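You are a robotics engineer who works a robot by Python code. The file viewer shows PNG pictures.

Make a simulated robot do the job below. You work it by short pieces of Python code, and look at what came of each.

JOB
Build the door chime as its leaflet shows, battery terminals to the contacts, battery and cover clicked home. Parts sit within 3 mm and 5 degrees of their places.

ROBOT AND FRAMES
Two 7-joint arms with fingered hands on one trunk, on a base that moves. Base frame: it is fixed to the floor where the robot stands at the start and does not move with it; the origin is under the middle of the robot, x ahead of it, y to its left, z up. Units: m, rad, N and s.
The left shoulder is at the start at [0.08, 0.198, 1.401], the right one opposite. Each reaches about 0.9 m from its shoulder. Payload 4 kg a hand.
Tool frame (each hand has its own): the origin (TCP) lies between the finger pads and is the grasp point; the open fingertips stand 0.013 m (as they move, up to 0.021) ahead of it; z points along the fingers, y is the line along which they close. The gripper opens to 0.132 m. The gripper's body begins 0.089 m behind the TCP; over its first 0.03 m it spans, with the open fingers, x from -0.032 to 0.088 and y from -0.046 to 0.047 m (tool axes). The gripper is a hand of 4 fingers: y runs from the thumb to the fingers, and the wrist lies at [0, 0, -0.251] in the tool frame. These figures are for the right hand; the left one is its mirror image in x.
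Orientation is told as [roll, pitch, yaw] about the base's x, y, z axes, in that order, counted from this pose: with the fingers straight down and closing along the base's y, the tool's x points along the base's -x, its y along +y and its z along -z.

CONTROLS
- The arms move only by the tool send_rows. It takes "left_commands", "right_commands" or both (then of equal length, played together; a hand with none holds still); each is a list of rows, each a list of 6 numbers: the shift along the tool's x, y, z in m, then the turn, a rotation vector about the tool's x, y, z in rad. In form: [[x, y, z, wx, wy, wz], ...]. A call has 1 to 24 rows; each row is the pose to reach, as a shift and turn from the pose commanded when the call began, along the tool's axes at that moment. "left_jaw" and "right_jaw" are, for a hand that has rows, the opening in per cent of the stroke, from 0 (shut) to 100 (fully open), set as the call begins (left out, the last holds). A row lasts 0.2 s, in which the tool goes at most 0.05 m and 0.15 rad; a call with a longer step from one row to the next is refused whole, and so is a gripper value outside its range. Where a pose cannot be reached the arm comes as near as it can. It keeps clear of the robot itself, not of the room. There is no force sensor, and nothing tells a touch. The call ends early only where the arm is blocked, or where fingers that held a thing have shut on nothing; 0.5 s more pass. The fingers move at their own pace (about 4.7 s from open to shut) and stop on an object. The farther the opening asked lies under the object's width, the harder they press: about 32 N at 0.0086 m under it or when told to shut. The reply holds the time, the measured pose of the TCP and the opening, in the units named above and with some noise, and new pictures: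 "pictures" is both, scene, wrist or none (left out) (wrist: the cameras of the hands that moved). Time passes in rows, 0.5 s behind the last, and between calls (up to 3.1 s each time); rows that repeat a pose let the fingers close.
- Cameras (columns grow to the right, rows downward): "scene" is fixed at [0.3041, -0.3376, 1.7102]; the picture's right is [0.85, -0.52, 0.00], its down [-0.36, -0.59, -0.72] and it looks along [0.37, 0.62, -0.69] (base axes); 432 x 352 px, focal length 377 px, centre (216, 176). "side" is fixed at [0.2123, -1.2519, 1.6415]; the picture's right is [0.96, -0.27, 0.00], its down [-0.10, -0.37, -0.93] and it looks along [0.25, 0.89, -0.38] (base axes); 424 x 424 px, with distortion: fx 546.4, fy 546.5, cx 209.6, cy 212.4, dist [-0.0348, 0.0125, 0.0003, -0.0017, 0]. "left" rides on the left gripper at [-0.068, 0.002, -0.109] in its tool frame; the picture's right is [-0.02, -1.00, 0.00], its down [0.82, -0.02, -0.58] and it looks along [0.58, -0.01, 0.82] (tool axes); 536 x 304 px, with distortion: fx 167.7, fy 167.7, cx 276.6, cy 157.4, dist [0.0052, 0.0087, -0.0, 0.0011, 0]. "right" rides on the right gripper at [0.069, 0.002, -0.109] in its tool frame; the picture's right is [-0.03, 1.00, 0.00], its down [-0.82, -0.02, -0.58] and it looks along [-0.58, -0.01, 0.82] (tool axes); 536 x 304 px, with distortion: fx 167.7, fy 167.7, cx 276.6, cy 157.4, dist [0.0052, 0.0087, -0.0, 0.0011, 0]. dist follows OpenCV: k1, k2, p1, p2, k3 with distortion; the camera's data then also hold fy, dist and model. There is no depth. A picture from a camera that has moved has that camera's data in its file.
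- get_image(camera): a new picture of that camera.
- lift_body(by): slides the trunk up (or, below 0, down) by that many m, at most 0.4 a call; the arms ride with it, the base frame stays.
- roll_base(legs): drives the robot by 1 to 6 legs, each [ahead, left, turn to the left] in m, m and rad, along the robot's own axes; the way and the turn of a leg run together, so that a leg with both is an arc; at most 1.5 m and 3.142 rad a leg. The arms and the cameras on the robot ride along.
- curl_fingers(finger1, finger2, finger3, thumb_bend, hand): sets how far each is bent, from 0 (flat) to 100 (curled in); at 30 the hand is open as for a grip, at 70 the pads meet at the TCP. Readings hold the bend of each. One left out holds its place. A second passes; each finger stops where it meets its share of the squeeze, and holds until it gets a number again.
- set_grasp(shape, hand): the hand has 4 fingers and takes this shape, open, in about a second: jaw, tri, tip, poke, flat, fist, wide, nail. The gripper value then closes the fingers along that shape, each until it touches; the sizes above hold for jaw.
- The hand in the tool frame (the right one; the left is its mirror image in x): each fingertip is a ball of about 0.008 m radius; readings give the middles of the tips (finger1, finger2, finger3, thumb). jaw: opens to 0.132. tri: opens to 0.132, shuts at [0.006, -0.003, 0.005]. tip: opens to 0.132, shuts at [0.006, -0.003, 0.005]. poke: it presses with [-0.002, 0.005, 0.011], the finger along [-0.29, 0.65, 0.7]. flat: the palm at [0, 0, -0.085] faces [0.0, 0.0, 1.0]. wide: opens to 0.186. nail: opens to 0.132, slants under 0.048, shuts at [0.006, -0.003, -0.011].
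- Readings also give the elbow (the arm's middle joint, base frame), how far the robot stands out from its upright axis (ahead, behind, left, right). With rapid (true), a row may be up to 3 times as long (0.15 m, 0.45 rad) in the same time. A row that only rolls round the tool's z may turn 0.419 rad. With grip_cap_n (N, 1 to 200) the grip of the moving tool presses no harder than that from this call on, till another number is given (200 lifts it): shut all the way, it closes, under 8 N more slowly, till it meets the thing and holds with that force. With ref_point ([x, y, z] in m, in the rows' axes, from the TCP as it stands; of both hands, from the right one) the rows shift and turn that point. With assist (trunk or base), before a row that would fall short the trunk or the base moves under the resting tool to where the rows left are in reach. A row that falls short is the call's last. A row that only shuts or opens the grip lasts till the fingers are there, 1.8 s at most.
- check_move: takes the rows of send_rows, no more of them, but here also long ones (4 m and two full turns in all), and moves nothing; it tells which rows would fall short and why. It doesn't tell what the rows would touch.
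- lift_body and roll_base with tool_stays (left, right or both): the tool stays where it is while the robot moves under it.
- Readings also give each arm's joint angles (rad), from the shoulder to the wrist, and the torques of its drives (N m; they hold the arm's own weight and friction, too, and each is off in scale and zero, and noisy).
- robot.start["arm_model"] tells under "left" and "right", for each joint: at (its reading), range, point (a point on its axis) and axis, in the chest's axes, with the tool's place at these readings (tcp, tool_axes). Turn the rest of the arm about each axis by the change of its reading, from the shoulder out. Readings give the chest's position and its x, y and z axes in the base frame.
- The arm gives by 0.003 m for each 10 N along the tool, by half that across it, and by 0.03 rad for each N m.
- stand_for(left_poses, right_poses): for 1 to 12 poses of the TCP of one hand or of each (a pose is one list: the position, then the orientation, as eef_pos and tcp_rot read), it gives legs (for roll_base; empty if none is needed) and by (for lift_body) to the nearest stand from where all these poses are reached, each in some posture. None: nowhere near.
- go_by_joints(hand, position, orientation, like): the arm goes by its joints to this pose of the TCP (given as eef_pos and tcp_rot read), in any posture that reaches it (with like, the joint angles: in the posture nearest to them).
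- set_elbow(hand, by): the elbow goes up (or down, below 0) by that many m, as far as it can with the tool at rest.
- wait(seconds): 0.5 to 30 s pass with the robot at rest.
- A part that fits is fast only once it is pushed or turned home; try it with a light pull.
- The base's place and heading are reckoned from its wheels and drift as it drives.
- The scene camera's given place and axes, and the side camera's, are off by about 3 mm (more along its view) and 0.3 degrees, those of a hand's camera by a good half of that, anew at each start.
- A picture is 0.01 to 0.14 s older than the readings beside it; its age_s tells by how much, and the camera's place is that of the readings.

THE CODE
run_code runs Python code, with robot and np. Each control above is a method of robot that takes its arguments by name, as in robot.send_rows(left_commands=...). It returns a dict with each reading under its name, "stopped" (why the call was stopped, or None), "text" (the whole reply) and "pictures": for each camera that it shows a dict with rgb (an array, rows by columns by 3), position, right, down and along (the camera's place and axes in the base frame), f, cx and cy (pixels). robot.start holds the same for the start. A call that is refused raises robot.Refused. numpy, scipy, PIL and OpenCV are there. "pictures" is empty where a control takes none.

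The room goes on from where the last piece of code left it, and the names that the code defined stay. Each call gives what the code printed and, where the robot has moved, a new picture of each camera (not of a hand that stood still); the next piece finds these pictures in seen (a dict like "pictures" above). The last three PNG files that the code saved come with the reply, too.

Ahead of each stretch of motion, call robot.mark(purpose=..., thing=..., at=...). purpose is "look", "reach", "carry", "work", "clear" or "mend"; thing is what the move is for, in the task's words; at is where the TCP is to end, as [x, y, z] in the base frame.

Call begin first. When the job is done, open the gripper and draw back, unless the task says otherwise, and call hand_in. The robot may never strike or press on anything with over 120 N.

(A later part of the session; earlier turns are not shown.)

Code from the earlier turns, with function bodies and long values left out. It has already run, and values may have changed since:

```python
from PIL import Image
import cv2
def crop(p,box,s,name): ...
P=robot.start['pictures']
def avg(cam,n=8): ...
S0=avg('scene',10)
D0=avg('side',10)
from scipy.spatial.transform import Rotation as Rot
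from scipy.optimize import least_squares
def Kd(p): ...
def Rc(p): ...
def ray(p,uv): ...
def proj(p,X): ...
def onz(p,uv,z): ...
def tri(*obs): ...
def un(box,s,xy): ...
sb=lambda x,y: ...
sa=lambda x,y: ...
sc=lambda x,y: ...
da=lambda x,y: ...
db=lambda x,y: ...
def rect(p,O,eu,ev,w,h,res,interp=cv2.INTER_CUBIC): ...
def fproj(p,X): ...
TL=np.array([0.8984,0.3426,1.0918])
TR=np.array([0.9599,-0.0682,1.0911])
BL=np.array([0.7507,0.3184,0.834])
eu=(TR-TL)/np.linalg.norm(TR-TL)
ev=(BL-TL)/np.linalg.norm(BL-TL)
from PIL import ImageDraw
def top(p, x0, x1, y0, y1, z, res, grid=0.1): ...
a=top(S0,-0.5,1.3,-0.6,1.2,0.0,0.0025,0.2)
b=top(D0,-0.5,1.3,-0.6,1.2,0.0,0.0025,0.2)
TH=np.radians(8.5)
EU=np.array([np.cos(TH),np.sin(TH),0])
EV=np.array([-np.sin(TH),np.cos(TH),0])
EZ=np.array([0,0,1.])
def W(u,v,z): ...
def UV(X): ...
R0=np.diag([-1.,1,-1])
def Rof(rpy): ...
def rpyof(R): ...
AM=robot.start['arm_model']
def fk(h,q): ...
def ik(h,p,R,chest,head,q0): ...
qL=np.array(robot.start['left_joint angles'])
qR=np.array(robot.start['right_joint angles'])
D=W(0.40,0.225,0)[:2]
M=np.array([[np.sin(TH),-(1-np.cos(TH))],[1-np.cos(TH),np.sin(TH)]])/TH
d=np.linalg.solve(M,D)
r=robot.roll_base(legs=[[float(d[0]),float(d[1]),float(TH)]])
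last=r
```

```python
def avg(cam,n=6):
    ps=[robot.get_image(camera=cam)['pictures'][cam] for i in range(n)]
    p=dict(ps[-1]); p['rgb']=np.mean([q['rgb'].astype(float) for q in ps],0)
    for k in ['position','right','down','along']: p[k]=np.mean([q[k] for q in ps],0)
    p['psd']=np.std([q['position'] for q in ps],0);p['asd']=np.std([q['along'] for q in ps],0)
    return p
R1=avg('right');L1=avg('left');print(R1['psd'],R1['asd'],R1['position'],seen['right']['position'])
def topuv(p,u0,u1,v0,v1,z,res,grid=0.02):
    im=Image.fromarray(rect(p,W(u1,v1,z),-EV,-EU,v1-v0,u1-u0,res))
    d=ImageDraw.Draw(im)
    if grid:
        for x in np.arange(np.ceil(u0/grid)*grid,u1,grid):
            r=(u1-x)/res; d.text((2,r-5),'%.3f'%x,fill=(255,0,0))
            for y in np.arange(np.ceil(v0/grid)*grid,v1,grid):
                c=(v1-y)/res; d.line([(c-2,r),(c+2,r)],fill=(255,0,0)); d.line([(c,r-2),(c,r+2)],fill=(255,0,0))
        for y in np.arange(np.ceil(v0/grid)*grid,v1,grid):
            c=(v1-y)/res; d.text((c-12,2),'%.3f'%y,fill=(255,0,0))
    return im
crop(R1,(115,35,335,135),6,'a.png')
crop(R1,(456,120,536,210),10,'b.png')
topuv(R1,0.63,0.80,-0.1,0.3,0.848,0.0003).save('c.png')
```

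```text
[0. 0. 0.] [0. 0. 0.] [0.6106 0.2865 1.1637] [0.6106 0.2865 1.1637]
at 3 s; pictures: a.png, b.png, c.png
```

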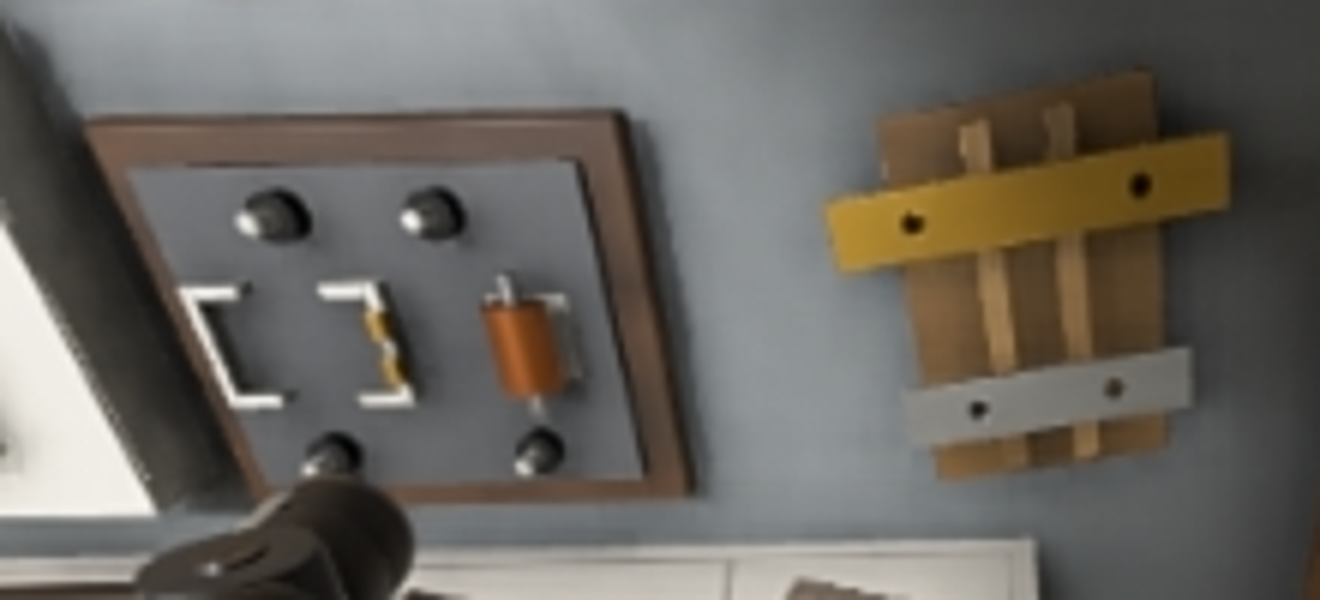

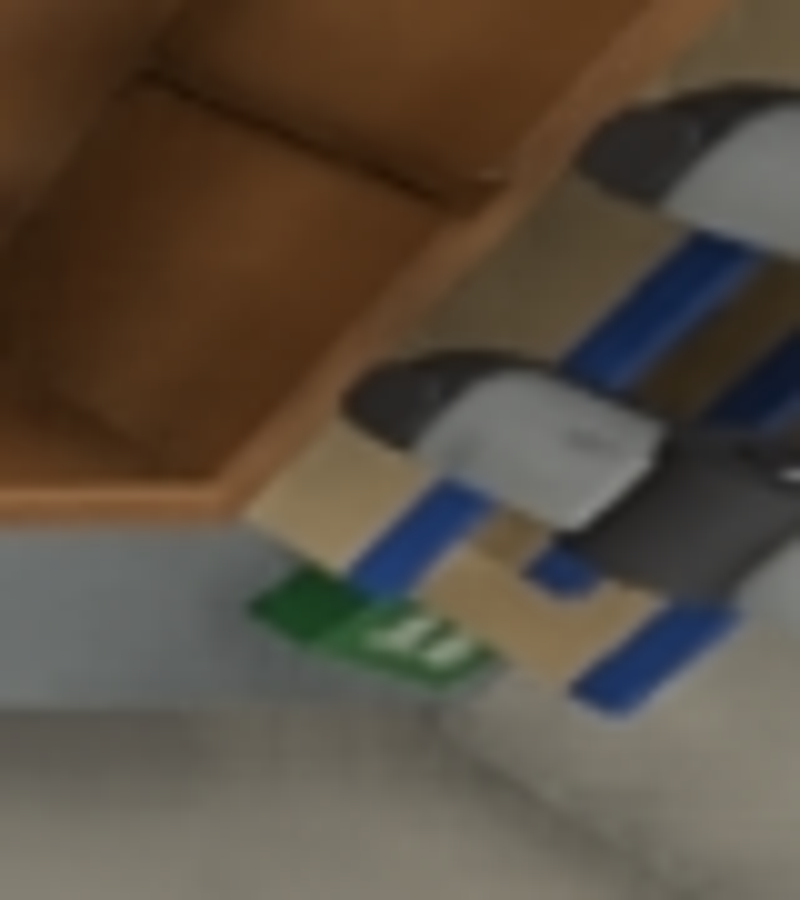

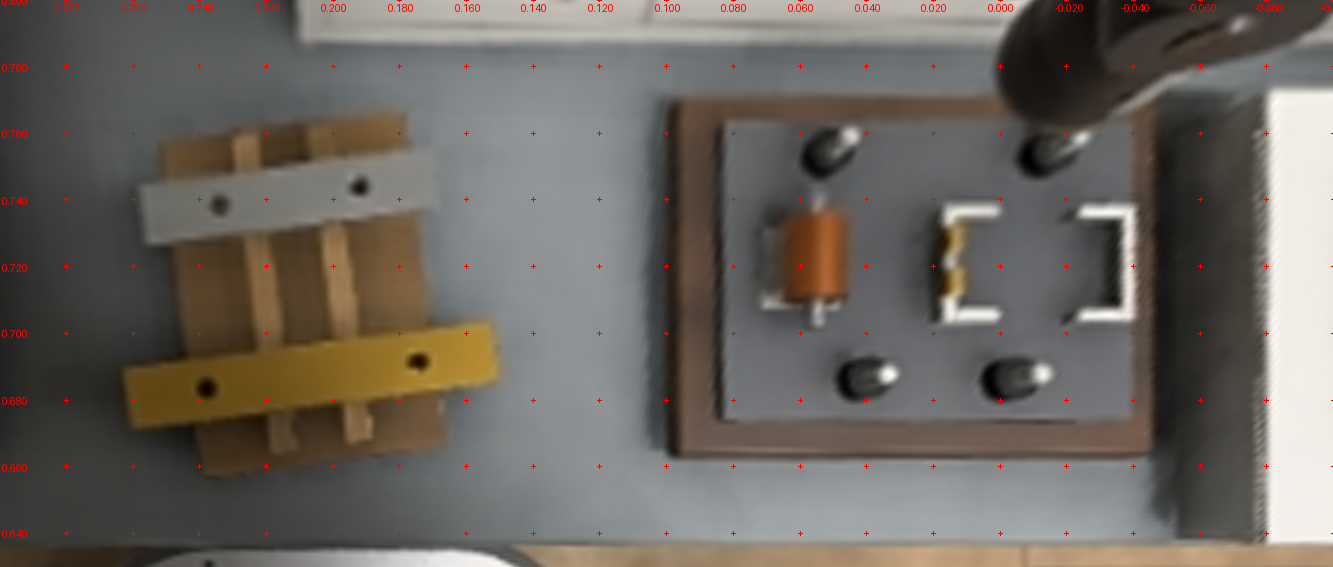

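```python
from scipy.spatial.transform import Slerp
CAMT={'left':np.array([-0.068,0.002,-0.109]),'right':np.array([0.069,0.002,-0.109])}
def Ry(deg,tilt=None):
    R=Rof([0,0,TH+np.radians(deg)])
    if tilt is not None: R=Rot.from_rotvec(tilt).as_matrix()@R
    return R
CMD={h:(np.array(last[h+'_eef_pos']),Rof([0,0,0.149])) for h in ['left','right']}
LOG=[]
def path(h,wps,n=None,vmax=0.04,wmax=0.13,blend=0.04):
    P_=[CMD[h][0]]+[np.array(w[0],float) for w in wps]; R_=[CMD[h][1]]
    for w in wps: R_.append(R_[-1] if w[1] is None else w[1])
    c=[max(np.linalg.norm(P_[i+1]-P_[i])/vmax,Rot.from_matrix(R_[i+1]@R_[i].T).magnitude()/wmax,1e-3) for i in range(len(wps))]
    s=np.r_[0,np.cumsum(c)];P_=np.array(P_);sl=Slerp(s,Rot.from_matrix(np.array(R_)))
    if n is None: n=int(np.ceil(s[-1]))+(2 if s[-1]>1.5 else 1)
    w=np.ones(n)
    if n>=5: w[0]=w[-1]=0.35;w[1]=w[-2]=0.75
    elif n>=3: w[0]=w[-1]=0.55
    t=np.cumsum(w)/w.sum()*s[-1];out=[]
    lin=lambda x:np.array([np.interp(x,s,P_[:,k]) for k in range(3)])
    for x in t:
        x=min(x,s[-1]);b=min(blend/vmax,x,s[-1]-x)
        out.append((np.mean([lin(x+e) for e in np.linspace(-b,b,9)],0),sl(x).as_matrix()))
    return out
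def torows(h,ps):
    p0,Rr=CMD[h]
    return [[float(x) for x in np.r_[Rr.T@(p-p0),Rot.from_matrix(Rr.T@R).as_rotvec()]] for p,R in ps]
def send(paths,check=False,**kw):
    a={h+'_commands':torows(h,ps) for h,ps in paths.items()}
    if check:
        print({h:len(p) for h,p in paths.items()},robot.check_move(**a)['text']);return
    global last
    r=robot.send_rows(**a,**kw);last=r
    for h,ps in paths.items():
        CMD[h]=ps[-1]
        cp=robot.get_image(camera=h)['pictures'][h]
        LOG.append((h,ps[-1],r,cp))
        Rm=Rof(r[h+'_tcp_rot'])
        print(h,'cmd',UV(ps[-1][0]),'meas',UV(r[h+'_eef_pos']),'bycam',UV(cp['position']-Rm@CAMT[h]),'rot err',Rot.from_matrix(Rm@ps[-1][1].T).as_rotvec().round(3),'w',r[h+'_gripper_width'])
        print('  q',r[h+'_joint angles'],'tq',r[h+'_joint torques'],'bend',r[h+'_bend'],'\n  tips',r[h+'_fingertips'])
    print('stopped',r['stopped'],'clock',r['clock'],'chest',r['chest position'])
    extra=[l for l in r['text'].split('\n') if not any(l.startswith(k) for k in robot.start.keys())]
    if extra: print(extra)
    return r
pl=path('left',[(W(0.94,0.70,0.97),Ry(-90))])
send({'left':pl},check=True)
# wall: skirting line in side camera
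for uv in [(232,350),(290,410),(170,346),(210,338)]: print(UV(onz(D0,uv,0)))
print(UV(tri((S0,(217,128)),(D0,(253.5,206)))[0]))
```

```text
{'left': 15} every row is in reach
left fingertips at the last pose, as now bent (base frame): [[0.9, 0.822, 0.966], [0.895, 0.858, 0.966], [0.748, 0.836, 0.966], [0.754, 0.8, 0.966]]
[1.0257 0.7178 0.    ]
[1.0671 0.2444 0.    ]
[0.7585 0.872  0.    ]
[0.9674 0.853  0.    ]
[1.0118 0.5258 0.8319]
at 3 s; pictures: scene, side
```

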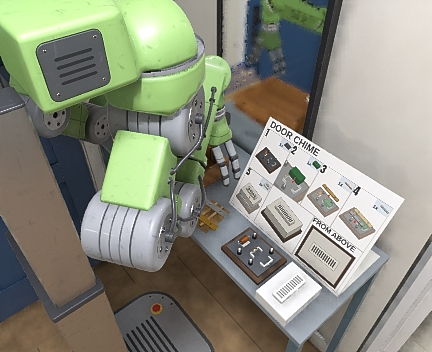

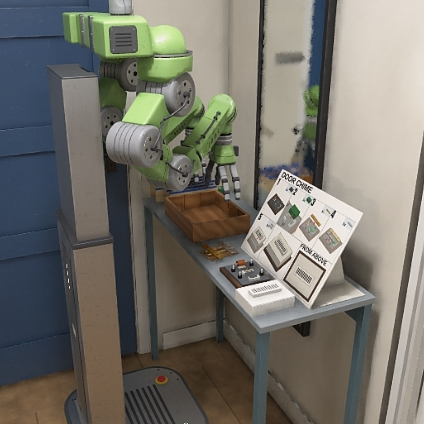

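```python
robot.mark(purpose='reach',thing='battery',at=list(W(0.955,0.72,0.85)))
r=robot.set_grasp(shape='tip',hand='left');print(r['text']);last=r
D1=avg('side');crop(D1,(180,85,270,215),8,'a.png')
S1=avg('scene');crop(S1,(180,100,260,200),10,'b.png')
```

```text
clock: 4.2
left_eef_pos: [0.675, 0.6662, 0.9867]
left_tcp_rot: [0.0, 0.002, 0.15]
left_gripper_width: 0.1318
left_shape: tip
left_bend: [30.0, 30.0, 30.0, 30.0]
left_fingertips: [[-0.0184, 0.0737, 0.0053], [0.0182, 0.0752, 0.0047], [0.0179, -0.0745, 0.0051], [-0.0176, -0.0737, 0.005]]
left_joint angles: [0.452, -0.632, 1.255, 1.358, 1.079, -2.62, 2.197]
left_joint torques: [0.0, 5.38, 10.88, 6.36, -0.04, 0.02, 0.0]
left_elbow: [0.4328, 0.4976, 1.1507]
right_eef_pos: [0.6759, 0.2914, 1.0543]
right_tcp_rot: [0.0, 0.001, 0.149]
right_gripper_width: 0.1319
right_shape: jaw
right_bend: [30.0, 30.0, 30.0, 30.0]
right_fingertips: [[0.0174, 0.0734, 0.0049], [-0.0173, 0.0741, 0.0053], [-0.0172, -0.0739, 0.0057], [0.0179, -0.074, 0.005]]
right_joint angles: [-0.618, -0.923, 1.632, 1.349, 1.847, 2.861, 0.894]
right_joint torques: [-0.46, 4.91, 9.38, 7.66, -0.04, -0.04, 0.22]
right_elbow: [0.4733, 0.0928, 1.1963]
trunk travel left (down, up): [-0.81, 0.03]
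robot x, y, heading: [0.359, 0.2725, 0.149]
stands out: [0.466, 0.275, 0.422, 0.356]
chest position: [0.3611, 0.2761, 1.3994]
chest axes: [[0.9887, 0.1497, -0.0009], [-0.1497, 0.9887, -0.0004], [0.0008, 0.0006, 1.0]]
at 4 s; pictures: scene, side, a.png, b.png
```

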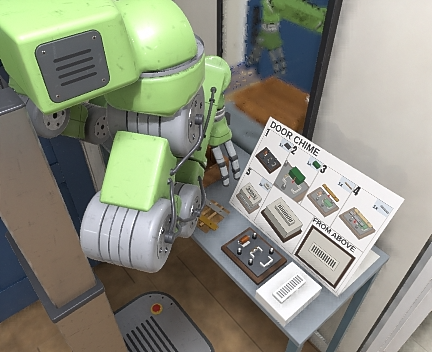

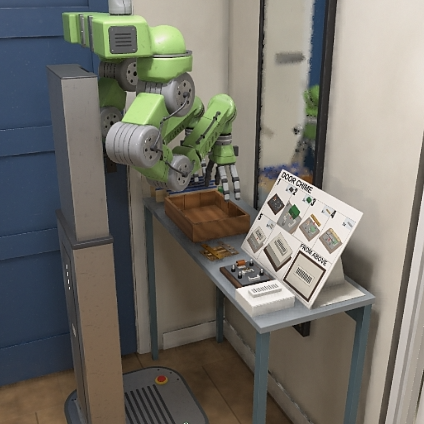

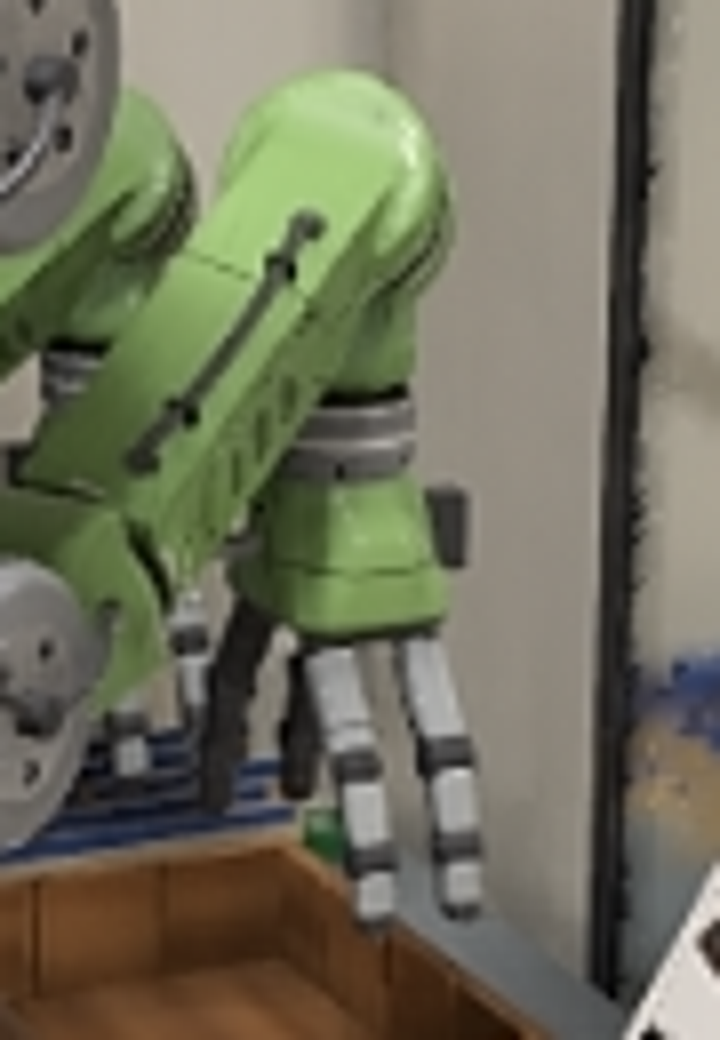

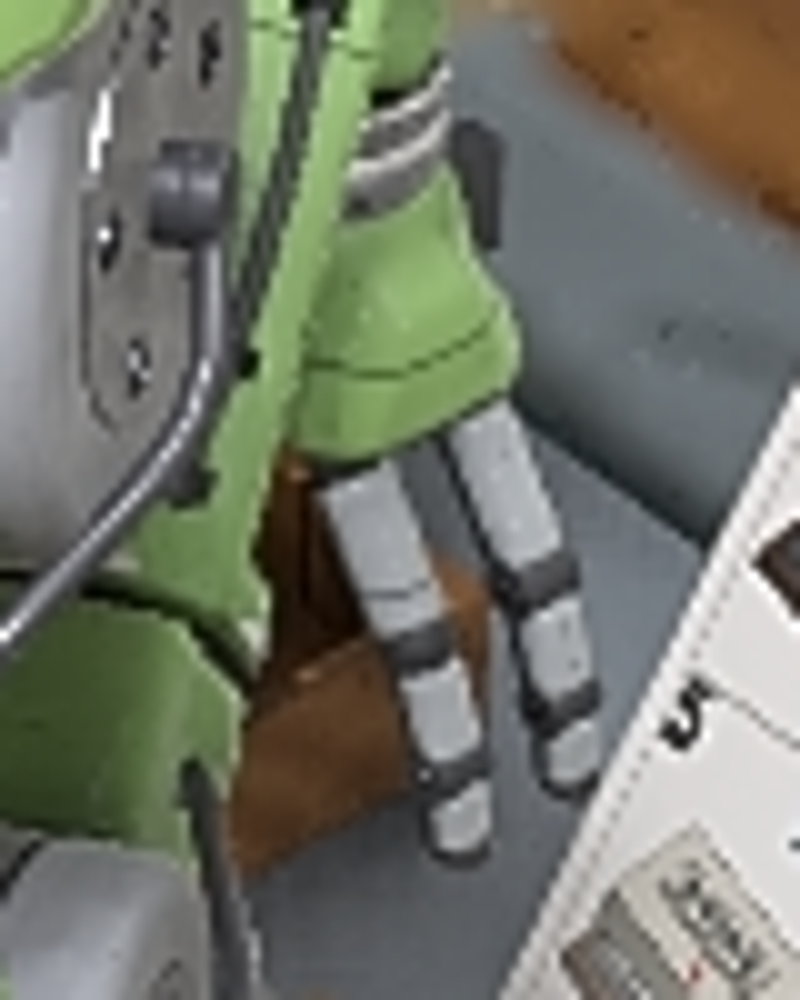

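```python
CMD['left']=(np.array([0.6757,0.6665,0.9866]),Rof([0,0,0.149]))
CMD['right']=(np.array([0.6768,0.2924,1.0543]),Rof([0,0,0.149]))
r=send({'left':path('left',[(W(0.925,0.705,0.965),Ry(-90))])},left_jaw=38)
L2=avg('left');crop(L2,(100,0,436,240),4,'a.png')
R2=avg('right');crop(R2,(436,130,536,260),8,'b.png')
```

```text
left cmd [0.925 0.705 0.965] meas [0.9215 0.7046 0.9638] bycam [0.9231 0.7046 0.9642] rot err [-0.     0.001  0.001] w 0.0506
  q [0.571, 0.45, 0.454, 0.939, 0.862, -2.334, 0.29] tq [-0.22, 16.66, 11.82, 5.9, -0.11, 0.05, -0.03] bend [55.0, 55.0, 55.0, 54.0] 
  tips [[-0.0181, 0.0329, 0.0053], [0.0182, 0.0333, 0.0052], [0.018, -0.0331, 0.0048], [-0.0179, -0.0329, 0.0045]]
stopped None clock 7.8 chest [0.3618, 0.2759, 1.3971]
["left joints allow a turn about the tool's z of: [3.316, -2.793]"]
at 8 s; pictures: scene, left, side, a.png, b.png
```

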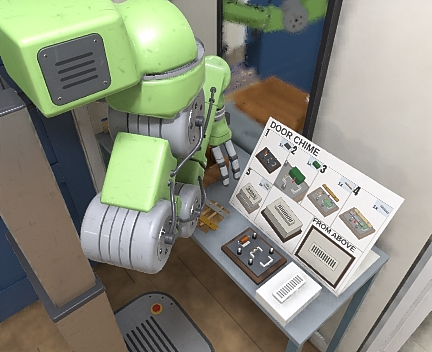

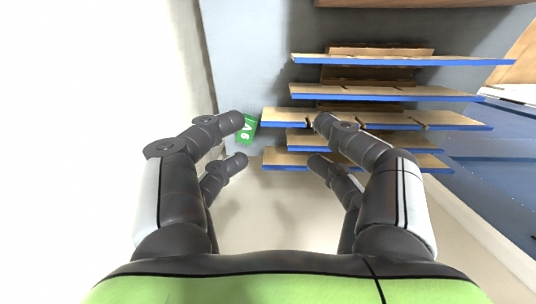

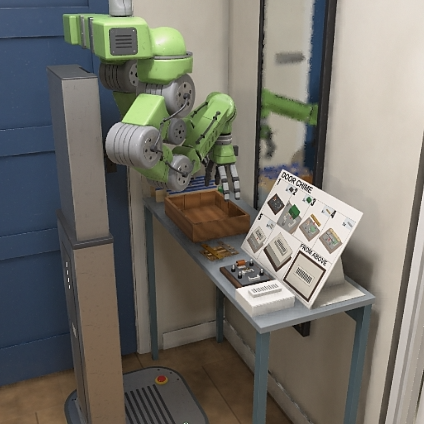

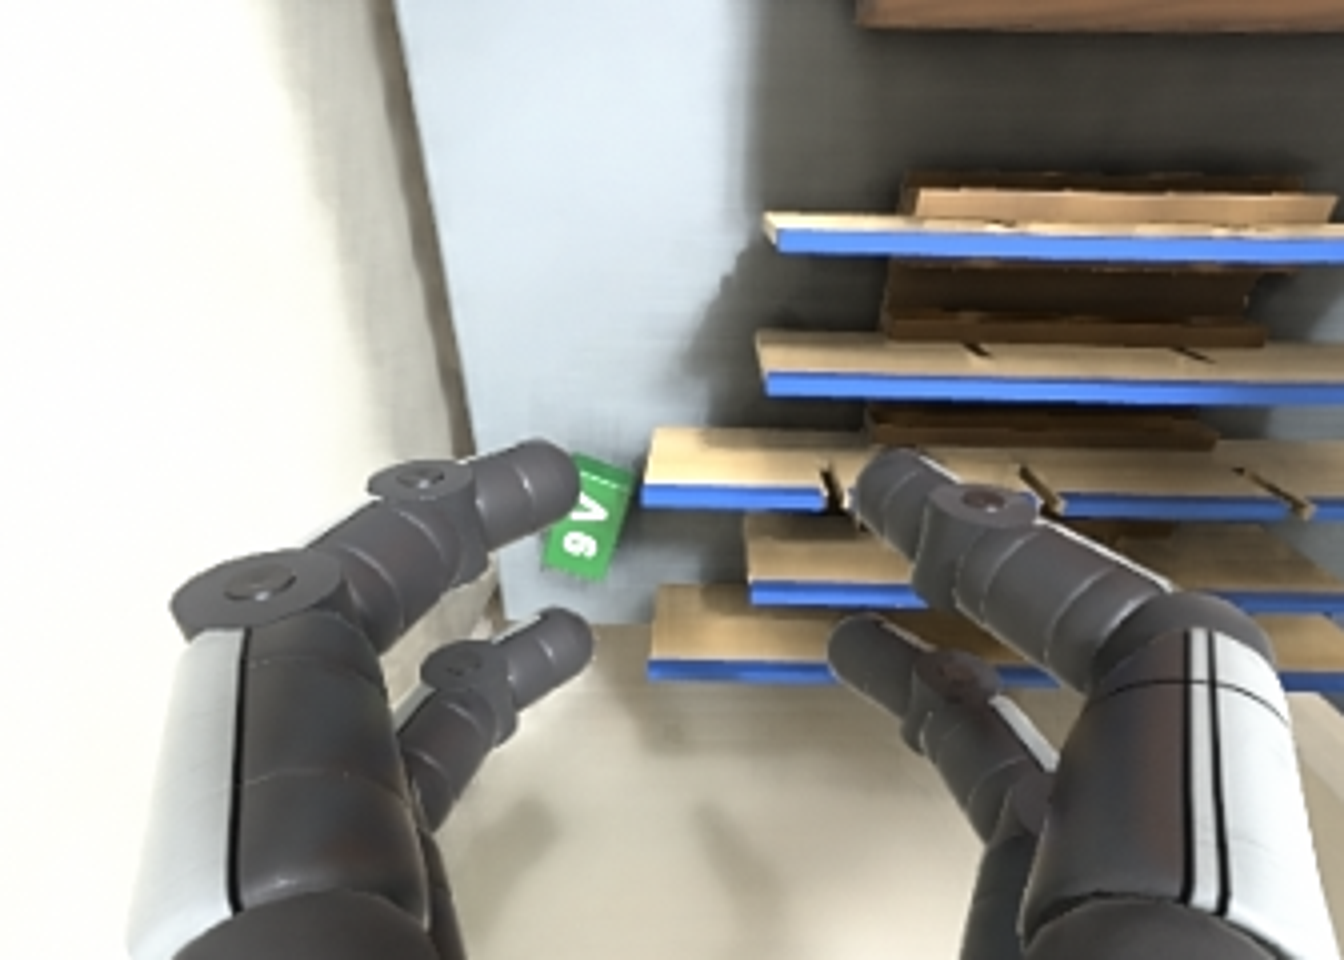

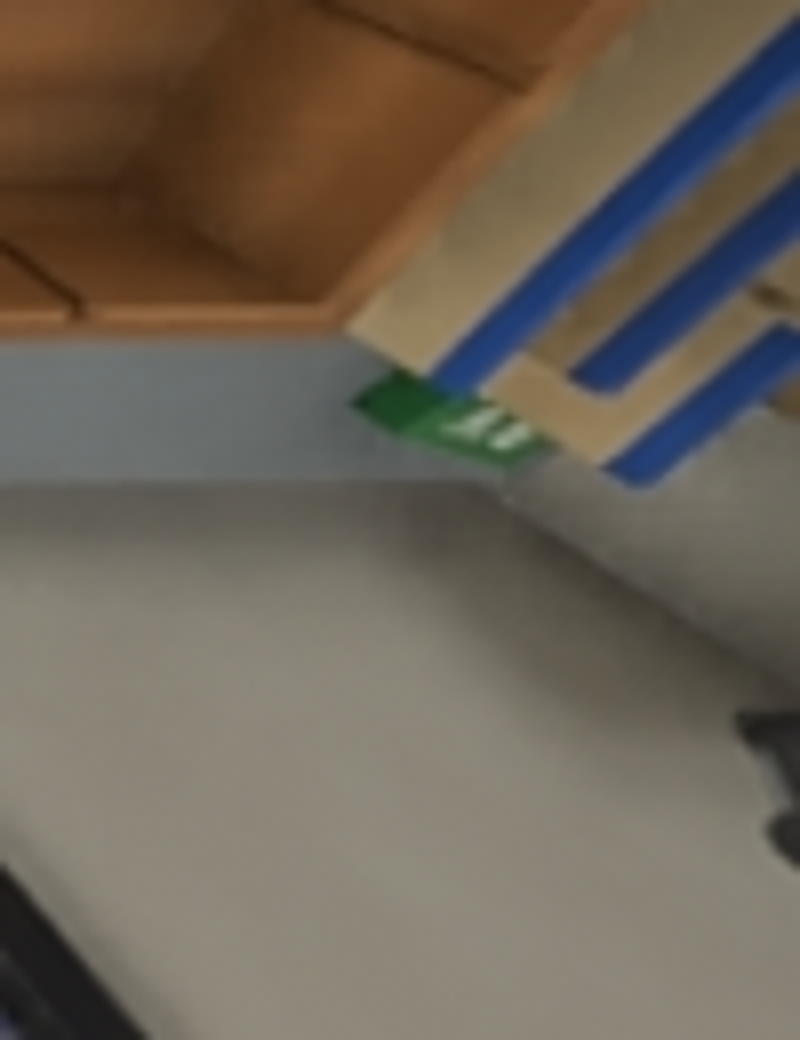

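```python
crop(L2,(220,100,280,160),18,'a.png')
a=topuv(L2,0.86,1.04,0.64,0.82,0.849,0.00025);b=topuv(L2,0.86,1.04,0.64,0.82,0.906,0.00025)
Image.fromarray(np.hstack([np.array(a),np.array(b)])).save('b.png')
la=lambda x,y:(L2,un((100,0),4,(x,y)))
rb=lambda x,y:(R2,un((436,130),8,(x,y)))
for n,a,b in [('div3 top near',la(642,485),rb(605,467)),('div4',la(765,373),rb(570,378)),('div5',la(777,229),rb(428,378)),('batt far out',la(541,566),rb(510,468)),('table corner',la(505,620),rb(480,483))]:
    X,e=tri(a,b);print(n,UV(X),e)
# finger joints in tool frame
Rm=Rof(last['left_tcp_rot']);tcp=L2['position']-Rm@CAMT['left']
def intool(p,uv,x,Rm,tcp):
    o,v=ray(p,uv);o=Rm.T@(o-tcp);v=Rm.T@v;return o+v*(x-o[0])/v[0]
for n,xy,x in [('f1 pip',(262,582),-.029),('f1 dip',(422,478),-.028),('f1 tip',(537,479),-.018),('f2 dip',(467,665),.008),('f2 tip',(560,642),.018),('th dip',(985,501),-.028),('th tip',(895,490),-.018),('f3 tip',(862,649),.018),('f3 dip',(957,674),.008)]:
    print(n,intool(*la(*xy),x,Rm,tcp))
```

```text
div3 top near [0.9437 0.7191 0.8791] [array([-0.43, -0.32]), array([ 0.43, -0.13])]
div4 [0.9087 0.6849 0.8799] [array([-0.58, -0.49]), array([ 0.6 , -0.18])]
div5 [0.9084 0.6508 0.8797] [array([-0.73, -0.63]), array([ 0.57, -0.23])]
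batt far out [0.9904 0.774  0.8347] [array([-0.52, -0.32]), array([ 0.5 , -0.19])]
table corner [1.0206 0.8153 0.8104] [array([-2.31, -1.4 ]), array([ 2.38, -0.86])]
f1 pip [-0.029   0.0496 -0.0462]
f1 dip [-0.028   0.0435 -0.0145]
f1 tip [-0.018   0.0328  0.0098]
f2 dip [ 0.008   0.0438 -0.0136]
f2 tip [0.018  0.0318 0.0074]
th dip [-0.028  -0.0391 -0.0186]
th tip [-0.018  -0.034   0.0082]
f3 tip [ 0.018  -0.0333  0.0069]
f3 dip [ 0.008  -0.0451 -0.0137]
at 8 s; pictures: a.png, b.png
```

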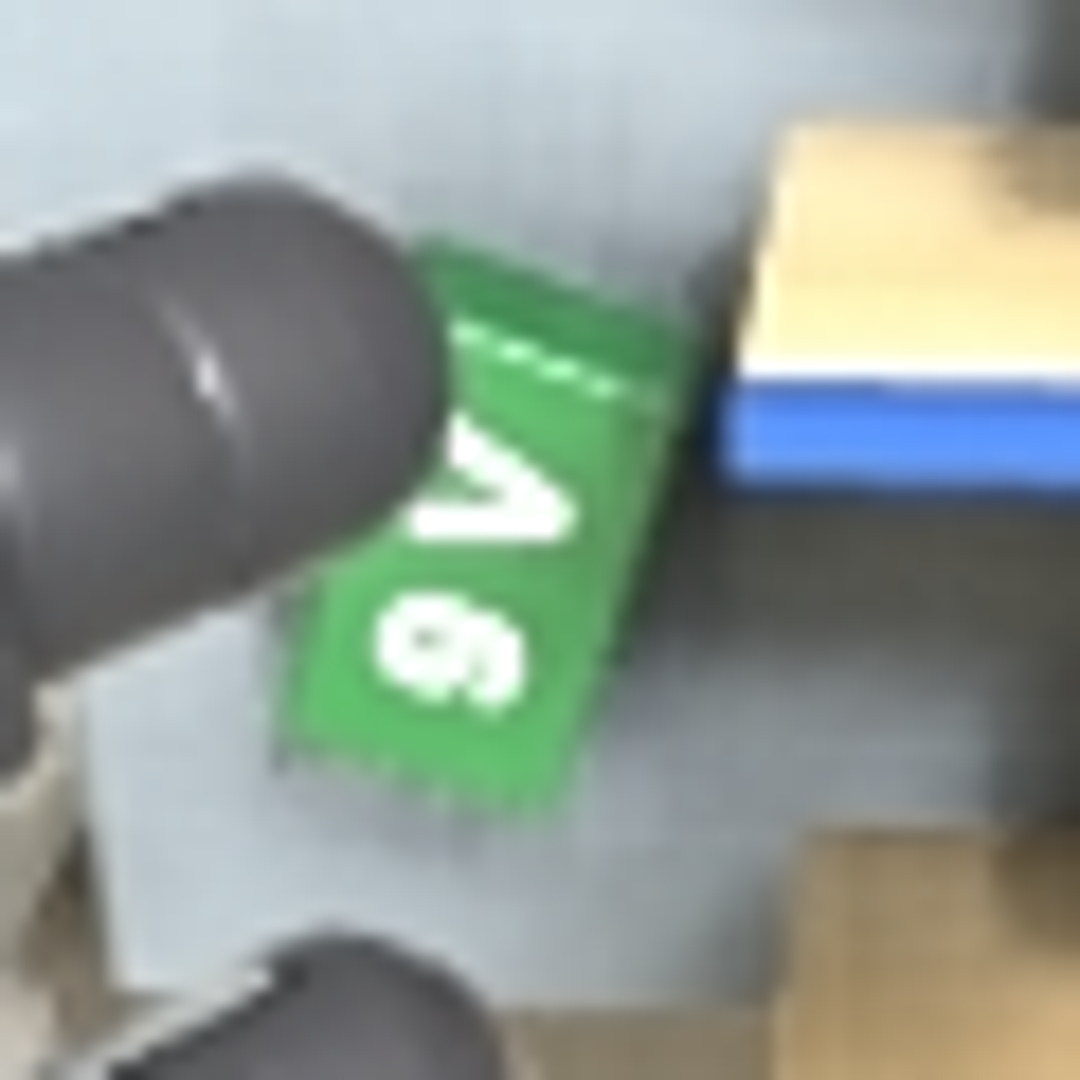

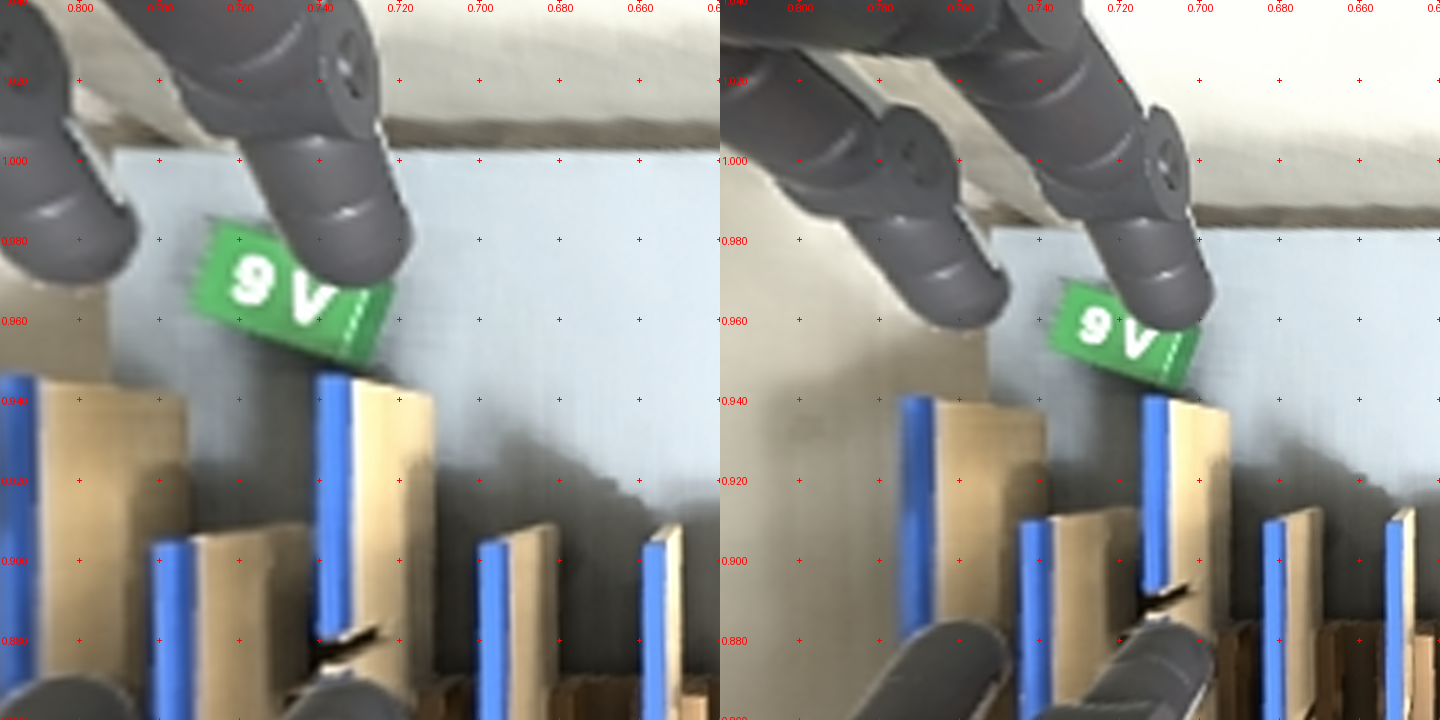

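```python
crop(R2,(320,30,536,200),6,'a.png')
crop(L1,(0,0,280,190),5,'b.png')
crop(L1,(380,0,536,190),7,'c.png')
```

```text
at 8 s; pictures: a.png, b.png, c.png
```

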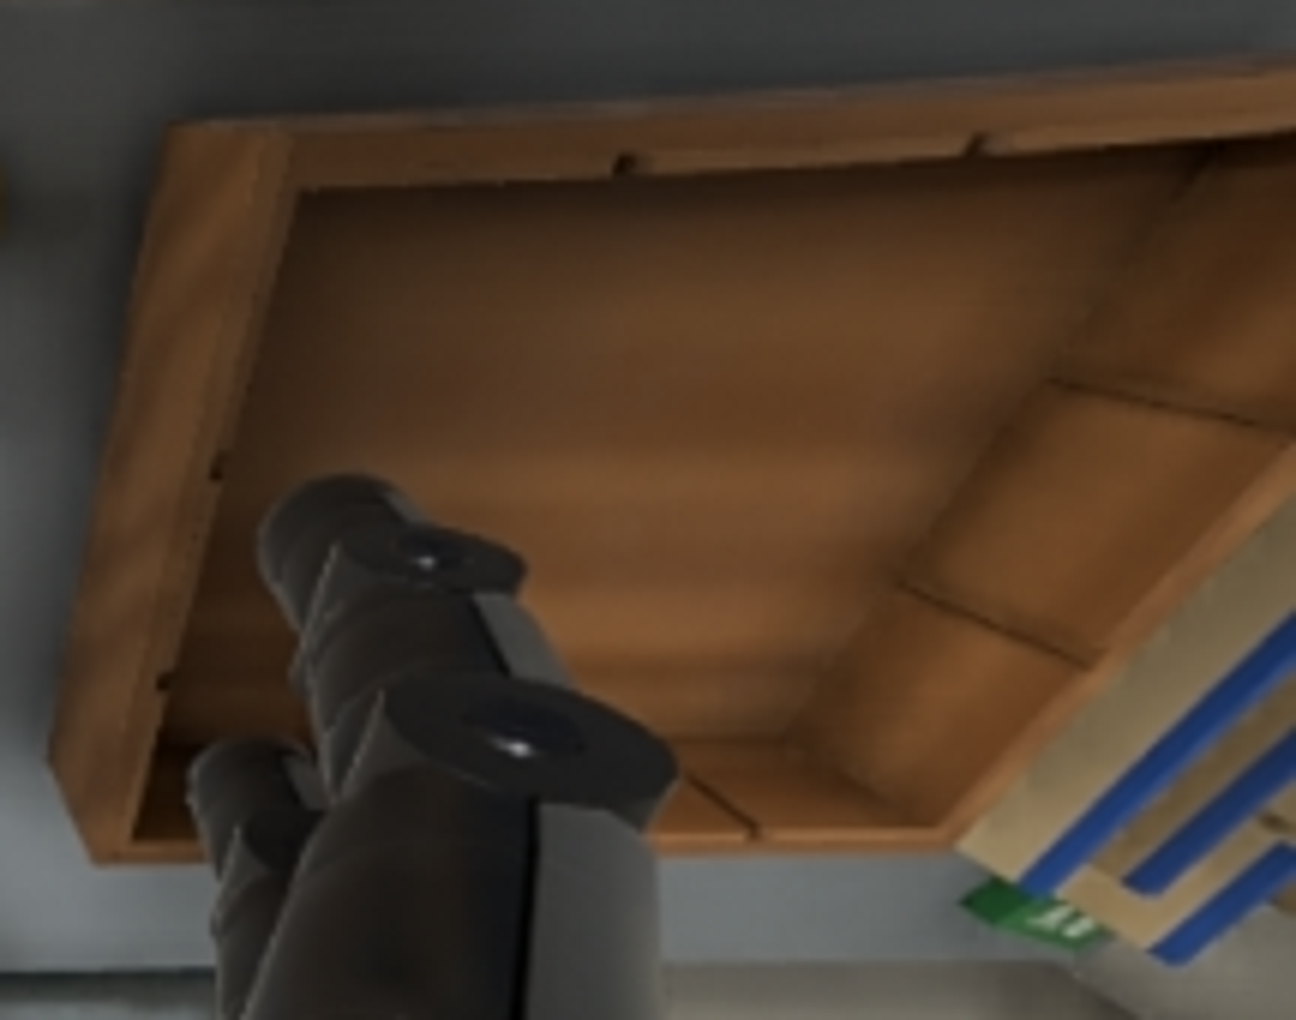

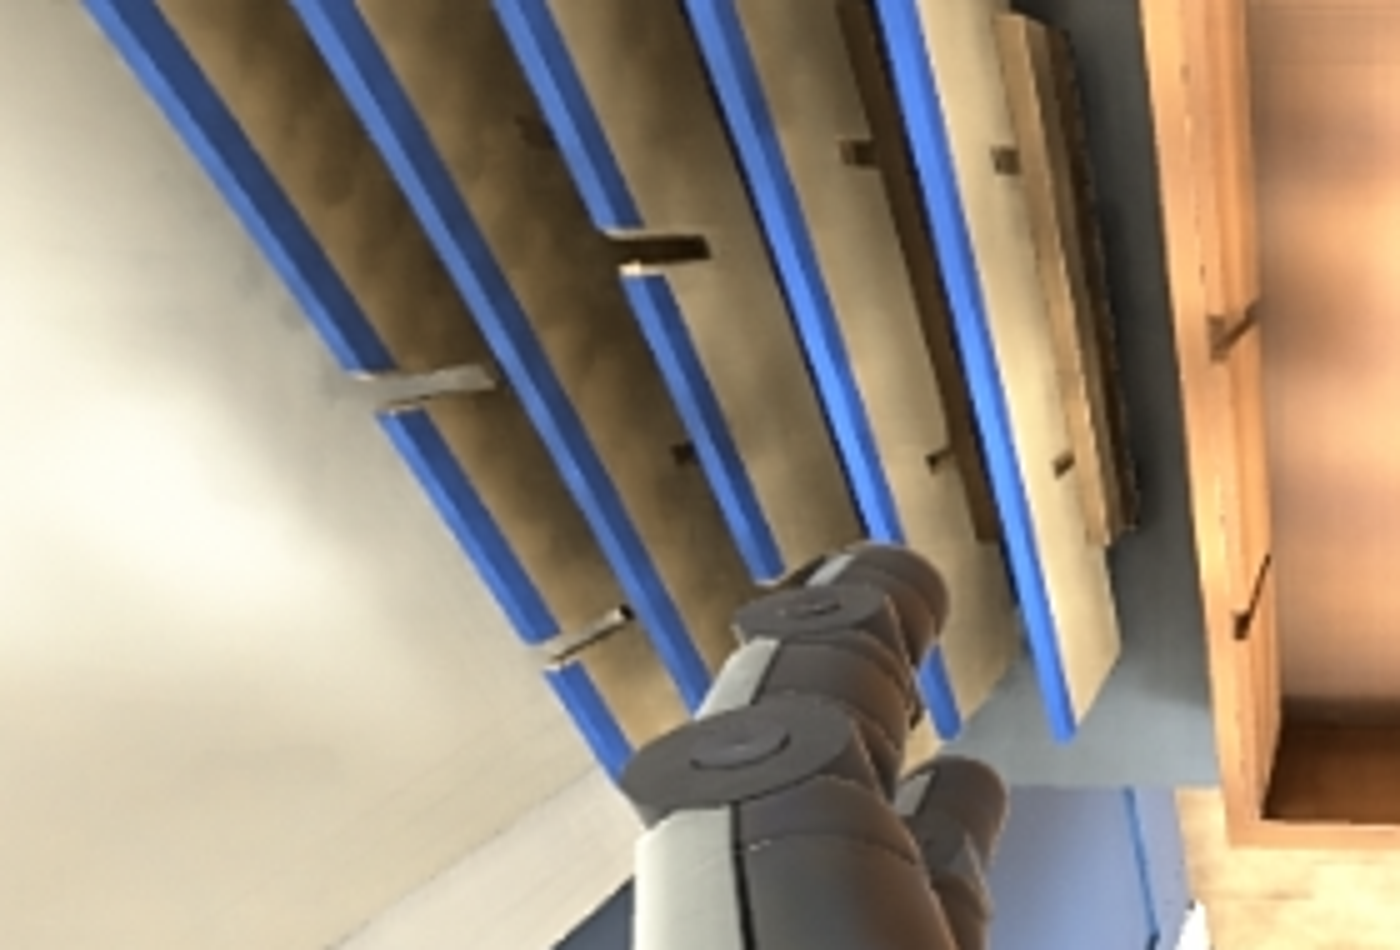

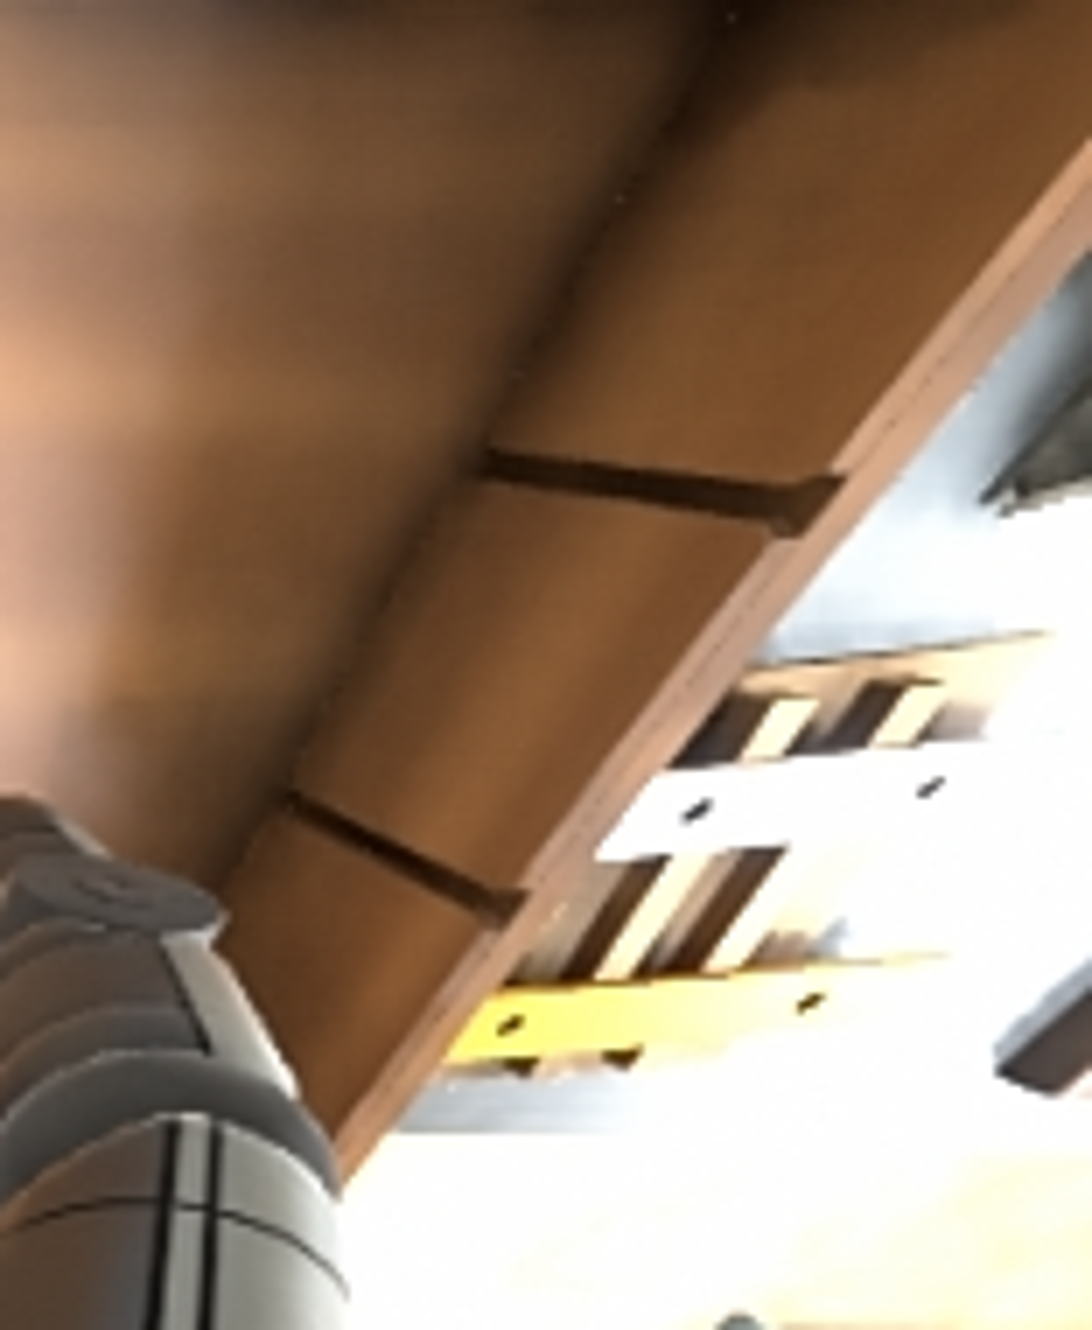

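```python
crop(L2,(380,0,536,190),7,'a.png')
crop(R2,(0,20,310,300),4,'b.png')
crop(P['right'],(240,170,536,280),5,'c.png')
```

```text
at 8 s; pictures: a.png, b.png, c.png
```

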